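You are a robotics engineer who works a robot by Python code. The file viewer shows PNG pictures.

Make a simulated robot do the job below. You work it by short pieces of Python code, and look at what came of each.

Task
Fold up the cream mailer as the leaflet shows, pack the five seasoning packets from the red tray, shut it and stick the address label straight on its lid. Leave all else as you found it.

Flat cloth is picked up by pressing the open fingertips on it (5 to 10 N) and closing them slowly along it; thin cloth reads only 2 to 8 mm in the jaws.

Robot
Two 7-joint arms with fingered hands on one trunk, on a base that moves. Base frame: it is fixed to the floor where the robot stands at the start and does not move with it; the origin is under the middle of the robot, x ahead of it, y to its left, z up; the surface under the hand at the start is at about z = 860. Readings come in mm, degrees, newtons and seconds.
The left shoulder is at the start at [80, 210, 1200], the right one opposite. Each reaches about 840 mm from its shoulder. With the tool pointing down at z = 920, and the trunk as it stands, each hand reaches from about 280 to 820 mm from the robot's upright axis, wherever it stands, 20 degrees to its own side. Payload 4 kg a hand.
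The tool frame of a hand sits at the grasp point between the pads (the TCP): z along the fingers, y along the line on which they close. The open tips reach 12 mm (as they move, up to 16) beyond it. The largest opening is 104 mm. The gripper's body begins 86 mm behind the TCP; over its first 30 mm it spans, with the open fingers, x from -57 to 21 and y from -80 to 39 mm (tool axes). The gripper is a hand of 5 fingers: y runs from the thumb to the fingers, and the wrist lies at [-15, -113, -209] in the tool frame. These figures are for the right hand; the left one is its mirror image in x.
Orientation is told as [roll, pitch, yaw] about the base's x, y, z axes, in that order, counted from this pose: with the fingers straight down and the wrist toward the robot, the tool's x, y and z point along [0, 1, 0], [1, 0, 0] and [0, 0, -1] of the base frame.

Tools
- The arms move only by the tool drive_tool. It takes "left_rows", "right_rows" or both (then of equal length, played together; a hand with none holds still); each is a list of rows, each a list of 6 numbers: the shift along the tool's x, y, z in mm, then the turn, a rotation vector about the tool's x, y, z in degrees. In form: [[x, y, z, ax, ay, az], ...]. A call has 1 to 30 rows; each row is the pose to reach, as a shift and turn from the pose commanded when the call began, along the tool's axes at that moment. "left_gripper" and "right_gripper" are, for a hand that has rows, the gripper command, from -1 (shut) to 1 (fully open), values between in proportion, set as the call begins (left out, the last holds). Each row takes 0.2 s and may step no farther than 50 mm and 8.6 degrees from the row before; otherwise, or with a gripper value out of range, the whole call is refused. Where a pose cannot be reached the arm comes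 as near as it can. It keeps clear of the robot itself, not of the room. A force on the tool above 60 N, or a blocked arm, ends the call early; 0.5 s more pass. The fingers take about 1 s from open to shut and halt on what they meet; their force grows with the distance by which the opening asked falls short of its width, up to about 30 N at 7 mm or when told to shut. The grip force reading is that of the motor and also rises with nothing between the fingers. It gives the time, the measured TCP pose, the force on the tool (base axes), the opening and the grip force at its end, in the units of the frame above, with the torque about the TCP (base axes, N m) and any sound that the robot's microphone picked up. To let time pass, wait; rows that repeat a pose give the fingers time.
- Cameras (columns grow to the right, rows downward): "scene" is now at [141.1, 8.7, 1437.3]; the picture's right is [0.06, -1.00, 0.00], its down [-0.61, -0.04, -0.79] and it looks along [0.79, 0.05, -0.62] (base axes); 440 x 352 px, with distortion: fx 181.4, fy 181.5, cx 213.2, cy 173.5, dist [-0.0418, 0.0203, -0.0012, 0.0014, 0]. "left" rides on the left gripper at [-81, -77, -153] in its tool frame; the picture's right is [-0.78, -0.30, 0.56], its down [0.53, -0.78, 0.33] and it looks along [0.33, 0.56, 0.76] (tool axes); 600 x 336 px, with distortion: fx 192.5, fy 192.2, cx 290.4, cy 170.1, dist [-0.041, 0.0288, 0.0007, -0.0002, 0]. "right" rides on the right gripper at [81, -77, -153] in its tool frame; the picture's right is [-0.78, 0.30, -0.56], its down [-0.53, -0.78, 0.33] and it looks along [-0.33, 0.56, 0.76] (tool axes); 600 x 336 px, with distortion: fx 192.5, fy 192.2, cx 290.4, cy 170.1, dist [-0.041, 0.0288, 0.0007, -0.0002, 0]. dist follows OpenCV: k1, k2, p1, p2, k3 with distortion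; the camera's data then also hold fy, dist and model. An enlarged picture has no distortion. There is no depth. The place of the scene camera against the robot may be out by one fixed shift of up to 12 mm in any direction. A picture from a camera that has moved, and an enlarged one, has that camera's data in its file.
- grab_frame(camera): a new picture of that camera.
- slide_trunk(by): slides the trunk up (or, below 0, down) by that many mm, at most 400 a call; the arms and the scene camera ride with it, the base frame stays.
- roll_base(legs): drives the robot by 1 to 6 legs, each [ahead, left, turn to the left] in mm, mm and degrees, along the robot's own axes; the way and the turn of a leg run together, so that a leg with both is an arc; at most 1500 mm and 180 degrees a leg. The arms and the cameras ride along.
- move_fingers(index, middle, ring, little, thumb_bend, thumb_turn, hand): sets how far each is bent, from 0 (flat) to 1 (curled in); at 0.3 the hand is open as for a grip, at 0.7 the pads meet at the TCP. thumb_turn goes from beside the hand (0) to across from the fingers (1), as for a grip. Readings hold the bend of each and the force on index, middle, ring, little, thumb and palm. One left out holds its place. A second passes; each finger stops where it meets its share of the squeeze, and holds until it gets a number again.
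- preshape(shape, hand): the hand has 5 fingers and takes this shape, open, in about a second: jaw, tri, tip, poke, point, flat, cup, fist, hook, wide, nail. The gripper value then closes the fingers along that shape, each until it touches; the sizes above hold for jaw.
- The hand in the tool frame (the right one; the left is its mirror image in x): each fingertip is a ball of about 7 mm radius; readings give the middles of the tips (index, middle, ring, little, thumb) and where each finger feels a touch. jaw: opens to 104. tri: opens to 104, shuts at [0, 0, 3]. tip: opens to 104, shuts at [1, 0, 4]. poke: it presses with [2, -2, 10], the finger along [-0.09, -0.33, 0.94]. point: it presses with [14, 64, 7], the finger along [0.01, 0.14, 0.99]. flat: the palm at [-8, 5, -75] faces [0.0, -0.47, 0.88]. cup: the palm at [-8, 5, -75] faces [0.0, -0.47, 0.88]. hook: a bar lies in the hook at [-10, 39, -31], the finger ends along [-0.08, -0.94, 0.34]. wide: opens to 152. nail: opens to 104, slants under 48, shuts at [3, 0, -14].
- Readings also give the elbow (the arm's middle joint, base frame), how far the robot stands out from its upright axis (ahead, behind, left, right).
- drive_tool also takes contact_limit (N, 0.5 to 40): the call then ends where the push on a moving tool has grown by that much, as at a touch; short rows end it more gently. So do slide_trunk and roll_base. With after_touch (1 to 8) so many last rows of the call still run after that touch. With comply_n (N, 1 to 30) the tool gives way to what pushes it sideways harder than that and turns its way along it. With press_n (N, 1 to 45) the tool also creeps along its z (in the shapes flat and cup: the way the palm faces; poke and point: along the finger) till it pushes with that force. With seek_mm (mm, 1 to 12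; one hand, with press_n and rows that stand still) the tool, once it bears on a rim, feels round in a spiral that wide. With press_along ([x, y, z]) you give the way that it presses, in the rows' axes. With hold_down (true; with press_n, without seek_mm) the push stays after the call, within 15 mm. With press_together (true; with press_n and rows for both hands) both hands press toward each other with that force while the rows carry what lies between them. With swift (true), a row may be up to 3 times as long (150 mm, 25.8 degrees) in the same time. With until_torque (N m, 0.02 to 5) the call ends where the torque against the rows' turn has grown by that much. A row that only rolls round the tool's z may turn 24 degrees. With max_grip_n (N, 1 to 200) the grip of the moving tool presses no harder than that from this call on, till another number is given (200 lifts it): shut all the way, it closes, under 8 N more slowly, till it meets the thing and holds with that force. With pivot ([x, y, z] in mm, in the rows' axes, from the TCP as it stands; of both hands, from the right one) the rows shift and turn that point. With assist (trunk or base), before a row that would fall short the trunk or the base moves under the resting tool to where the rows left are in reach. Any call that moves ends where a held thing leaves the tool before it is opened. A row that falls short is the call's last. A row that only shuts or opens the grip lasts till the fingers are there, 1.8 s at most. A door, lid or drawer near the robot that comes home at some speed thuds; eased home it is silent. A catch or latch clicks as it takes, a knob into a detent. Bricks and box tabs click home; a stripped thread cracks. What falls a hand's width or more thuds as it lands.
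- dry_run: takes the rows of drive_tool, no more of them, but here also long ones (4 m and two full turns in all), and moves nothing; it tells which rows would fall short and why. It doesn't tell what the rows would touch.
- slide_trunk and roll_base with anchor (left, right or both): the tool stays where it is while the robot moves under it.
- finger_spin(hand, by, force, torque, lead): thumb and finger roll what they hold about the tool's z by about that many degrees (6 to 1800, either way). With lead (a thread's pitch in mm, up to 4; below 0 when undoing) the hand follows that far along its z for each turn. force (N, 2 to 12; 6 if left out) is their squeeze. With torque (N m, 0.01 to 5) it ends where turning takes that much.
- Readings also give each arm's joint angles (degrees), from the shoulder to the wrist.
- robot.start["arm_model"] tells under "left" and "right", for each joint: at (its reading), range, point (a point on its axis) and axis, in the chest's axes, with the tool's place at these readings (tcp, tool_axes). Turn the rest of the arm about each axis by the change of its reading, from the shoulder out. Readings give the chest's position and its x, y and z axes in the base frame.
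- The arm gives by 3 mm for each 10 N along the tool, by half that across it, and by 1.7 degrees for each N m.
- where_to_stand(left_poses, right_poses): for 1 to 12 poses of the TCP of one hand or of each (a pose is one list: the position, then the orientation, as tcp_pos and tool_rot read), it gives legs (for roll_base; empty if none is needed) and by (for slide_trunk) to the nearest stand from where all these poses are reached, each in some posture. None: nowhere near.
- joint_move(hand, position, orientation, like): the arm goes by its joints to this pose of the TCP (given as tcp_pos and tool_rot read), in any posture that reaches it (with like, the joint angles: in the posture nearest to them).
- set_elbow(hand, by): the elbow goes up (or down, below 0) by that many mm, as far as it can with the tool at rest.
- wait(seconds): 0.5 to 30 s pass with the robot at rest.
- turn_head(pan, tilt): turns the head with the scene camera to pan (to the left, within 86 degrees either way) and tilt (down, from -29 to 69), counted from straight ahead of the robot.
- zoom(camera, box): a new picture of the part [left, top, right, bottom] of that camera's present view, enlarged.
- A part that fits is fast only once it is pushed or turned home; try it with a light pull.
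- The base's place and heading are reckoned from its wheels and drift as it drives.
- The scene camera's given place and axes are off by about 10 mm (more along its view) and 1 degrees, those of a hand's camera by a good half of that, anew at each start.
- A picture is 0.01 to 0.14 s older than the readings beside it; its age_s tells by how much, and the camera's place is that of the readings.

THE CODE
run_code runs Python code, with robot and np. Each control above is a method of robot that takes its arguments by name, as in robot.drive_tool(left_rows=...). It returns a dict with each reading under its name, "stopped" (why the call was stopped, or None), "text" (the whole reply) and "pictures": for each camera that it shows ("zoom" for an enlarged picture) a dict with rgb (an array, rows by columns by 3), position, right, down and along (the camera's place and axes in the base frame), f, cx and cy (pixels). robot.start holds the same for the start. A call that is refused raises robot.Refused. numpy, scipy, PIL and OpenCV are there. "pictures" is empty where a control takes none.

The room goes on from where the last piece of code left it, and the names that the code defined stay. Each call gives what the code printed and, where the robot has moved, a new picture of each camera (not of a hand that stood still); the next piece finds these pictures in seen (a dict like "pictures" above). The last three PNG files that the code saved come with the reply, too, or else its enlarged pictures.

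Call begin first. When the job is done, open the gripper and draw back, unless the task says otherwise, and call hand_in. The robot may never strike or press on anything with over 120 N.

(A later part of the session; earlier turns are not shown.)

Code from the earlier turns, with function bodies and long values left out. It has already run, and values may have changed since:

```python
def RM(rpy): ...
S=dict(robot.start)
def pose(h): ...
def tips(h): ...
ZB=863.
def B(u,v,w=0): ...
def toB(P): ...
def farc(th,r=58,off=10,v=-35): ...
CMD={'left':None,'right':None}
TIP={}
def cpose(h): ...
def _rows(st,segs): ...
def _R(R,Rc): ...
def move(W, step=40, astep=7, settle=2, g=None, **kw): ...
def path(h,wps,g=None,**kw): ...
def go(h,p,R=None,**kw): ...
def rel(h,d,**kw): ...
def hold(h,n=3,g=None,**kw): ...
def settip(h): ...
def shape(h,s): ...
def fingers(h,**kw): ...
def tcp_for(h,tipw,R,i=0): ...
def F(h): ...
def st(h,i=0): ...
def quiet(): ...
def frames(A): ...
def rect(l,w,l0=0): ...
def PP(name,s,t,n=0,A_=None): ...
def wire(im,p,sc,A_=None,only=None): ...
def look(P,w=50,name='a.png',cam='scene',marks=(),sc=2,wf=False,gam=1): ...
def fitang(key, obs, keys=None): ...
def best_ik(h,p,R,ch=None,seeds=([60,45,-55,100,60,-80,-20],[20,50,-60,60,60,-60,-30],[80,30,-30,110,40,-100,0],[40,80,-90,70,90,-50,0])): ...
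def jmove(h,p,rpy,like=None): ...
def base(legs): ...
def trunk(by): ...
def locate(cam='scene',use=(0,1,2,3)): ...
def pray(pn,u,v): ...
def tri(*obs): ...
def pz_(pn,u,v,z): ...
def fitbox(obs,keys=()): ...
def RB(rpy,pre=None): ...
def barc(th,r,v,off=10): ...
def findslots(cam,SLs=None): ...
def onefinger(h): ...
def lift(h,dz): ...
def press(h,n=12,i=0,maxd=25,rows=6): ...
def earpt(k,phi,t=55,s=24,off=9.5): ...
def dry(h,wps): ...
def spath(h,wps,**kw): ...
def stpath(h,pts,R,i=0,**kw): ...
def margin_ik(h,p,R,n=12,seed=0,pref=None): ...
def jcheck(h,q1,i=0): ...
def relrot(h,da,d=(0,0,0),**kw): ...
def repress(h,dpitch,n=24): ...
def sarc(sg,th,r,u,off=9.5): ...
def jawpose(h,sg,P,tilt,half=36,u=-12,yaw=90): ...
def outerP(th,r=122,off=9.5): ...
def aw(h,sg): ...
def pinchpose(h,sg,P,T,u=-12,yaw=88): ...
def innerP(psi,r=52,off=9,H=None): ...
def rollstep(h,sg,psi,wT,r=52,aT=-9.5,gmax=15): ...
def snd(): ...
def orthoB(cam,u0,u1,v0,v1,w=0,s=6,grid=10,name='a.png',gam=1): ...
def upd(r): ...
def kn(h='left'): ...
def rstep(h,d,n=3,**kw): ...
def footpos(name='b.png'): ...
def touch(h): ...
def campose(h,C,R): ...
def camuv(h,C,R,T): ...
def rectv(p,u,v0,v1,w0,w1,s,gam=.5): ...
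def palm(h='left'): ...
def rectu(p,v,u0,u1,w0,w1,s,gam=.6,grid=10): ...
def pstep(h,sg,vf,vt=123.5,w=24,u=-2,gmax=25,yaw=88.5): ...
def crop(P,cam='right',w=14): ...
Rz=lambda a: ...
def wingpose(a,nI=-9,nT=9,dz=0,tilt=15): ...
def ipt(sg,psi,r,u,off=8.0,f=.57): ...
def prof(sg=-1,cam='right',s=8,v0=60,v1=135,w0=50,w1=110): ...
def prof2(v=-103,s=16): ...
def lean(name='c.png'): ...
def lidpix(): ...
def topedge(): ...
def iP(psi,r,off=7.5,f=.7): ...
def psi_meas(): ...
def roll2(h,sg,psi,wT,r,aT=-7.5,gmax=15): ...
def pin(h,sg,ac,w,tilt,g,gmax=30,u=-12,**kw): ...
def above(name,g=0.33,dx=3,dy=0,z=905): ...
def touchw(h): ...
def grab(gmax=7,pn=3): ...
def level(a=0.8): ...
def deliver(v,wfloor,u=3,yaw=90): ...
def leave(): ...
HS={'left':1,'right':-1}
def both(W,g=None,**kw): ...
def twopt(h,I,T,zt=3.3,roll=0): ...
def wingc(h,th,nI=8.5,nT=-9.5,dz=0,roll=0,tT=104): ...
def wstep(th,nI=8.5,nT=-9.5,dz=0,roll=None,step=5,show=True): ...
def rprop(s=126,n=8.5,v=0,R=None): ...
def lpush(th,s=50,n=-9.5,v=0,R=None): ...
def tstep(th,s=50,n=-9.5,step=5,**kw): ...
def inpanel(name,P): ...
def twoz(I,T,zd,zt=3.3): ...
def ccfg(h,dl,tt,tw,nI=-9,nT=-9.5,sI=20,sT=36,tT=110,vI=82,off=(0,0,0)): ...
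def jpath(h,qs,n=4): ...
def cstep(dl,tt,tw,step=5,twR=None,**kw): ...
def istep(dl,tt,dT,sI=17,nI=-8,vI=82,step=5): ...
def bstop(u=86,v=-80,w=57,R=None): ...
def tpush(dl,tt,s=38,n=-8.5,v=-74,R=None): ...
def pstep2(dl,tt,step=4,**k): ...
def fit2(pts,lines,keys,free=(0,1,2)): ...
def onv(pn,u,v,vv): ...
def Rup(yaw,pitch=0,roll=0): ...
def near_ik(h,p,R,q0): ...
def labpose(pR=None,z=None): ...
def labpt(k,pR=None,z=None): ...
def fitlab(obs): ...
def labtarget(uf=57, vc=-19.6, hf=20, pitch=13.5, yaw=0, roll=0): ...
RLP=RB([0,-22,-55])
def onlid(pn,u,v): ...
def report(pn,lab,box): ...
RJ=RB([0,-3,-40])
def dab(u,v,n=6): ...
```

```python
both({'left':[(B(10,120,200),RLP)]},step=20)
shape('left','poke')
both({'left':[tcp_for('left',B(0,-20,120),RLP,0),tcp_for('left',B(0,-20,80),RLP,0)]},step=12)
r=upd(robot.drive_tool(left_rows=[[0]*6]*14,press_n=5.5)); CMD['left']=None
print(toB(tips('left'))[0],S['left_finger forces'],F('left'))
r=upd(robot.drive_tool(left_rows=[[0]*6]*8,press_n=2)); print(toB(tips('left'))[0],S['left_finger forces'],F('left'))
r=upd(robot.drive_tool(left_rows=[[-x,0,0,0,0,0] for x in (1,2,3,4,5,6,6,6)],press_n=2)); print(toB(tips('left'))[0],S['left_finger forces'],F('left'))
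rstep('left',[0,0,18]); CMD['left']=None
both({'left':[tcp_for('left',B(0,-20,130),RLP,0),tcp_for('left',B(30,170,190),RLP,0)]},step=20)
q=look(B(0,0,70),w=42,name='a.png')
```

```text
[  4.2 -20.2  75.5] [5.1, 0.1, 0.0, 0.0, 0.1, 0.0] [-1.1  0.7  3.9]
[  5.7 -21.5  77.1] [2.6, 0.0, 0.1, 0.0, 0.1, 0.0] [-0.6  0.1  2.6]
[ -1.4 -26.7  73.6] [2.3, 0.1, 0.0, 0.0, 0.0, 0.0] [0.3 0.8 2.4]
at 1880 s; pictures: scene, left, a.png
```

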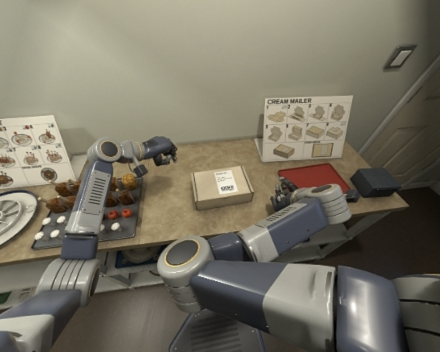

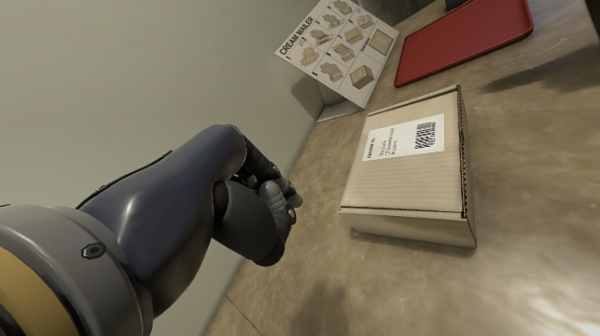

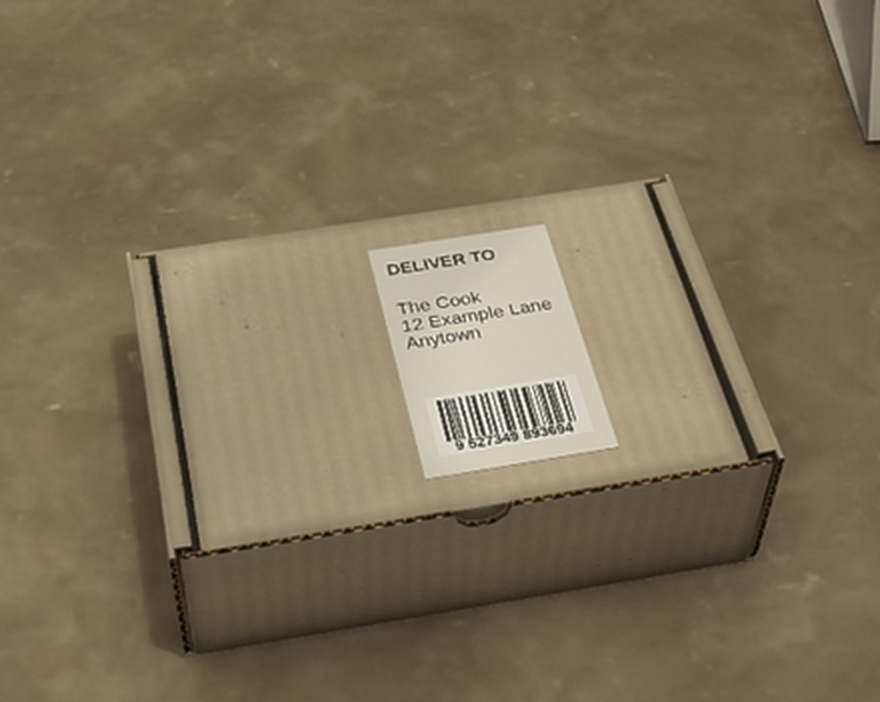

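```python
p,R=cpose('left'); both({'left':[(p+[-90,30,70],R)]},step=25)
base([[-170,-60,0]])
shape('left','jaw'); shape('right','jaw')
move({h:[cpose(h)] for h in HS},g={'left':1,'right':1},settle=5)
upd(robot.turn_head(pan=-8,tilt=40)); upd(robot.wait(seconds=20))
for h in HS: print(h,pose(h)[0],S[h+'_width'],F(h))
q=look(B(0,0,60),w=38,name='a.png')
q=look(np.array([760,60,900]),w=70,name='b.png')
q=look(np.array([760,1050,900]),w=70,name='c.png')
print(snd())
```

```text
[28.1, 593.5, 0.8] None
left [ 560.7  683.4 1130.5] 103.1 [0.  0.1 0. ]
right [ 492.6  307.2 1036.8] 101.9 [-0. -0.  0.]
[]
at 1910 s; pictures: scene, right, left, a.png, b.png, c.png
```

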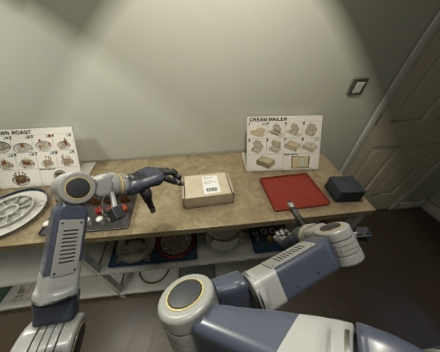

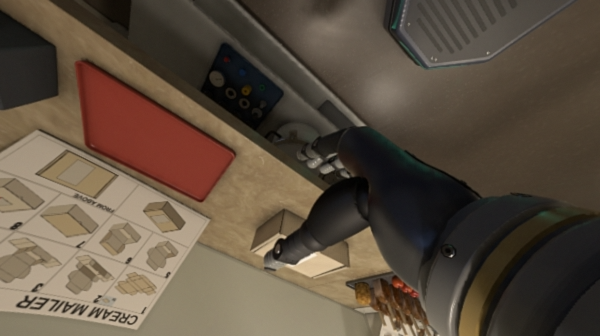

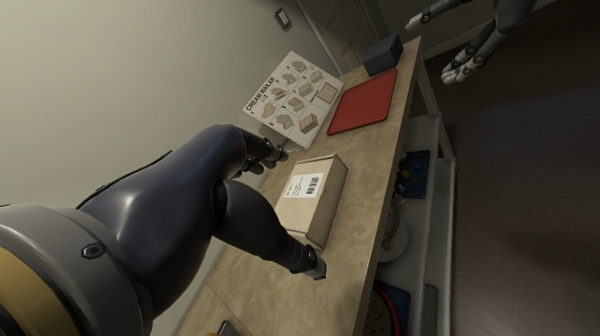

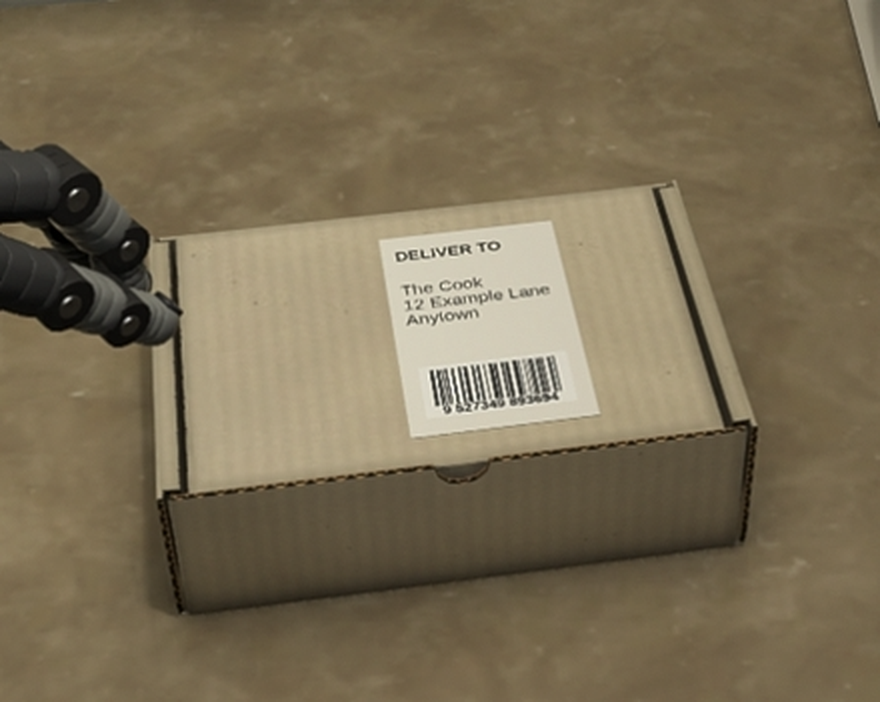

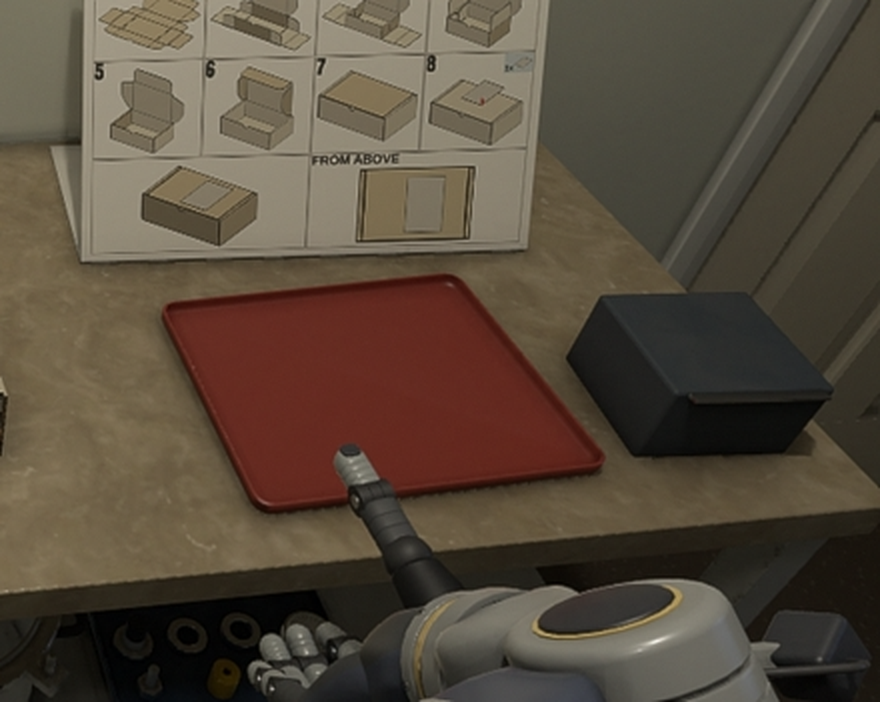

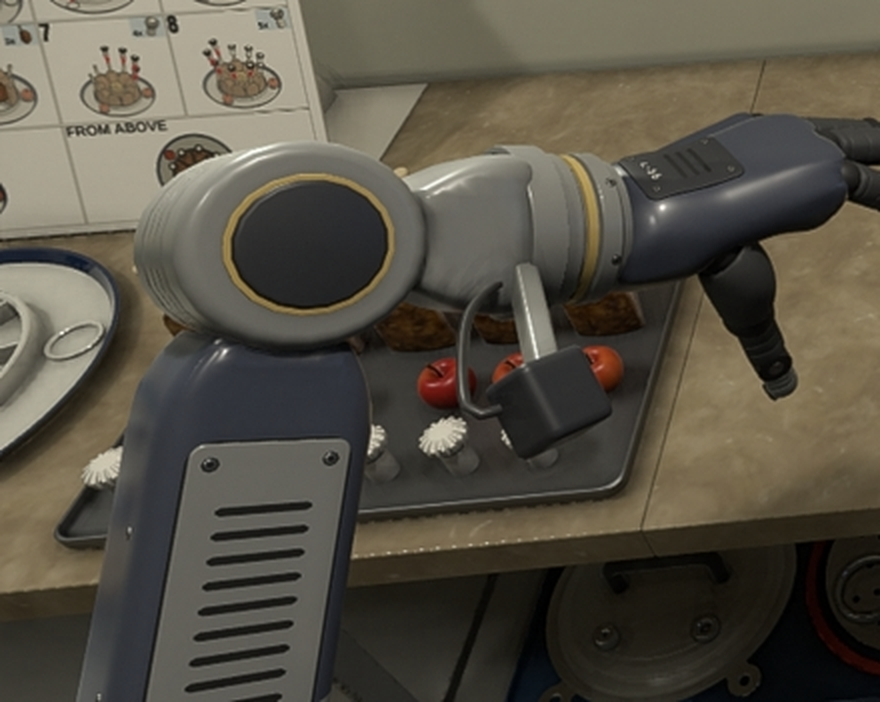

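```python
both({'left':[(np.array([470,800,1020.]),RM([0,-25,-15]))]},step=25)
q=look(np.array([770,1060,900]),w=60,name='c.png')
q=look(B(0,0,60),w=38,name='a.png')
print(pose('left')[0],snd())
```

```text
[ 471.5  798.5 1018. ] []
at 1912 s; pictures: scene, left, c.png, a.png
```

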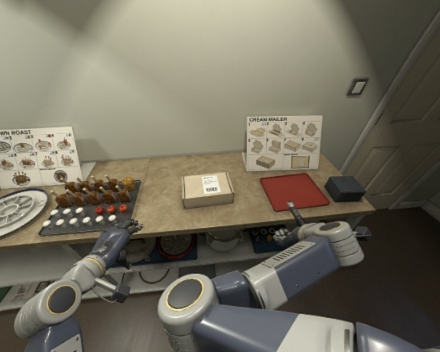

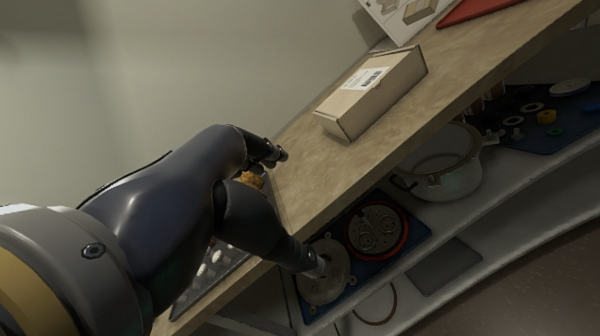

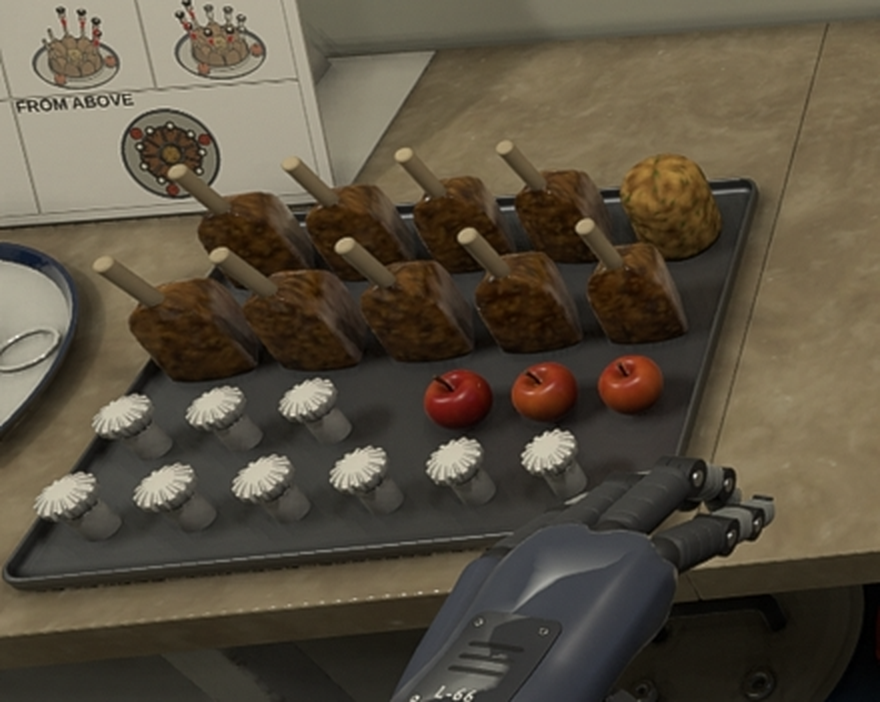

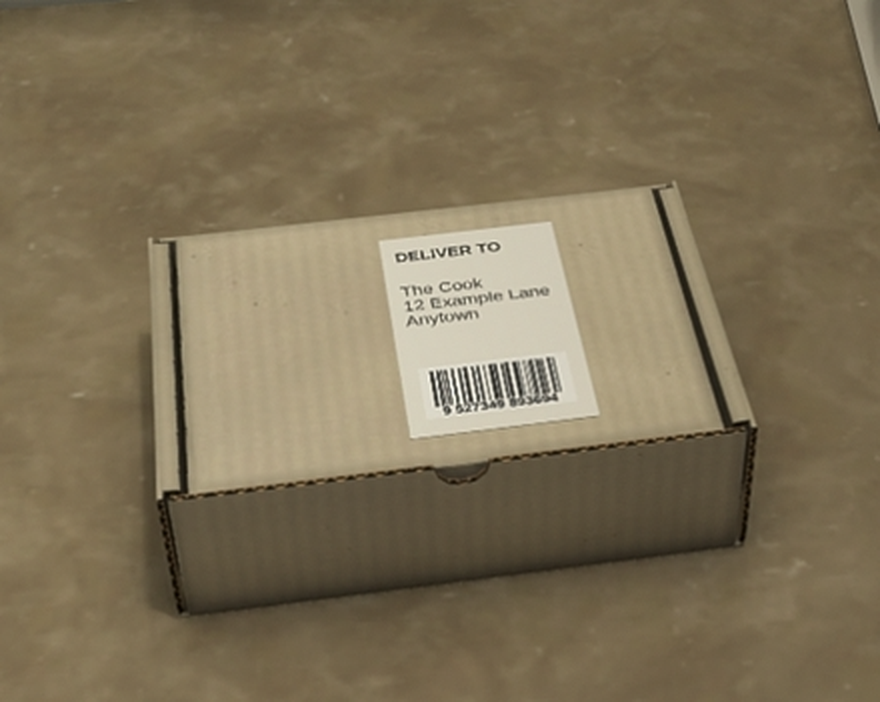

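Request:
hand_in()

```text
Handed in.
```

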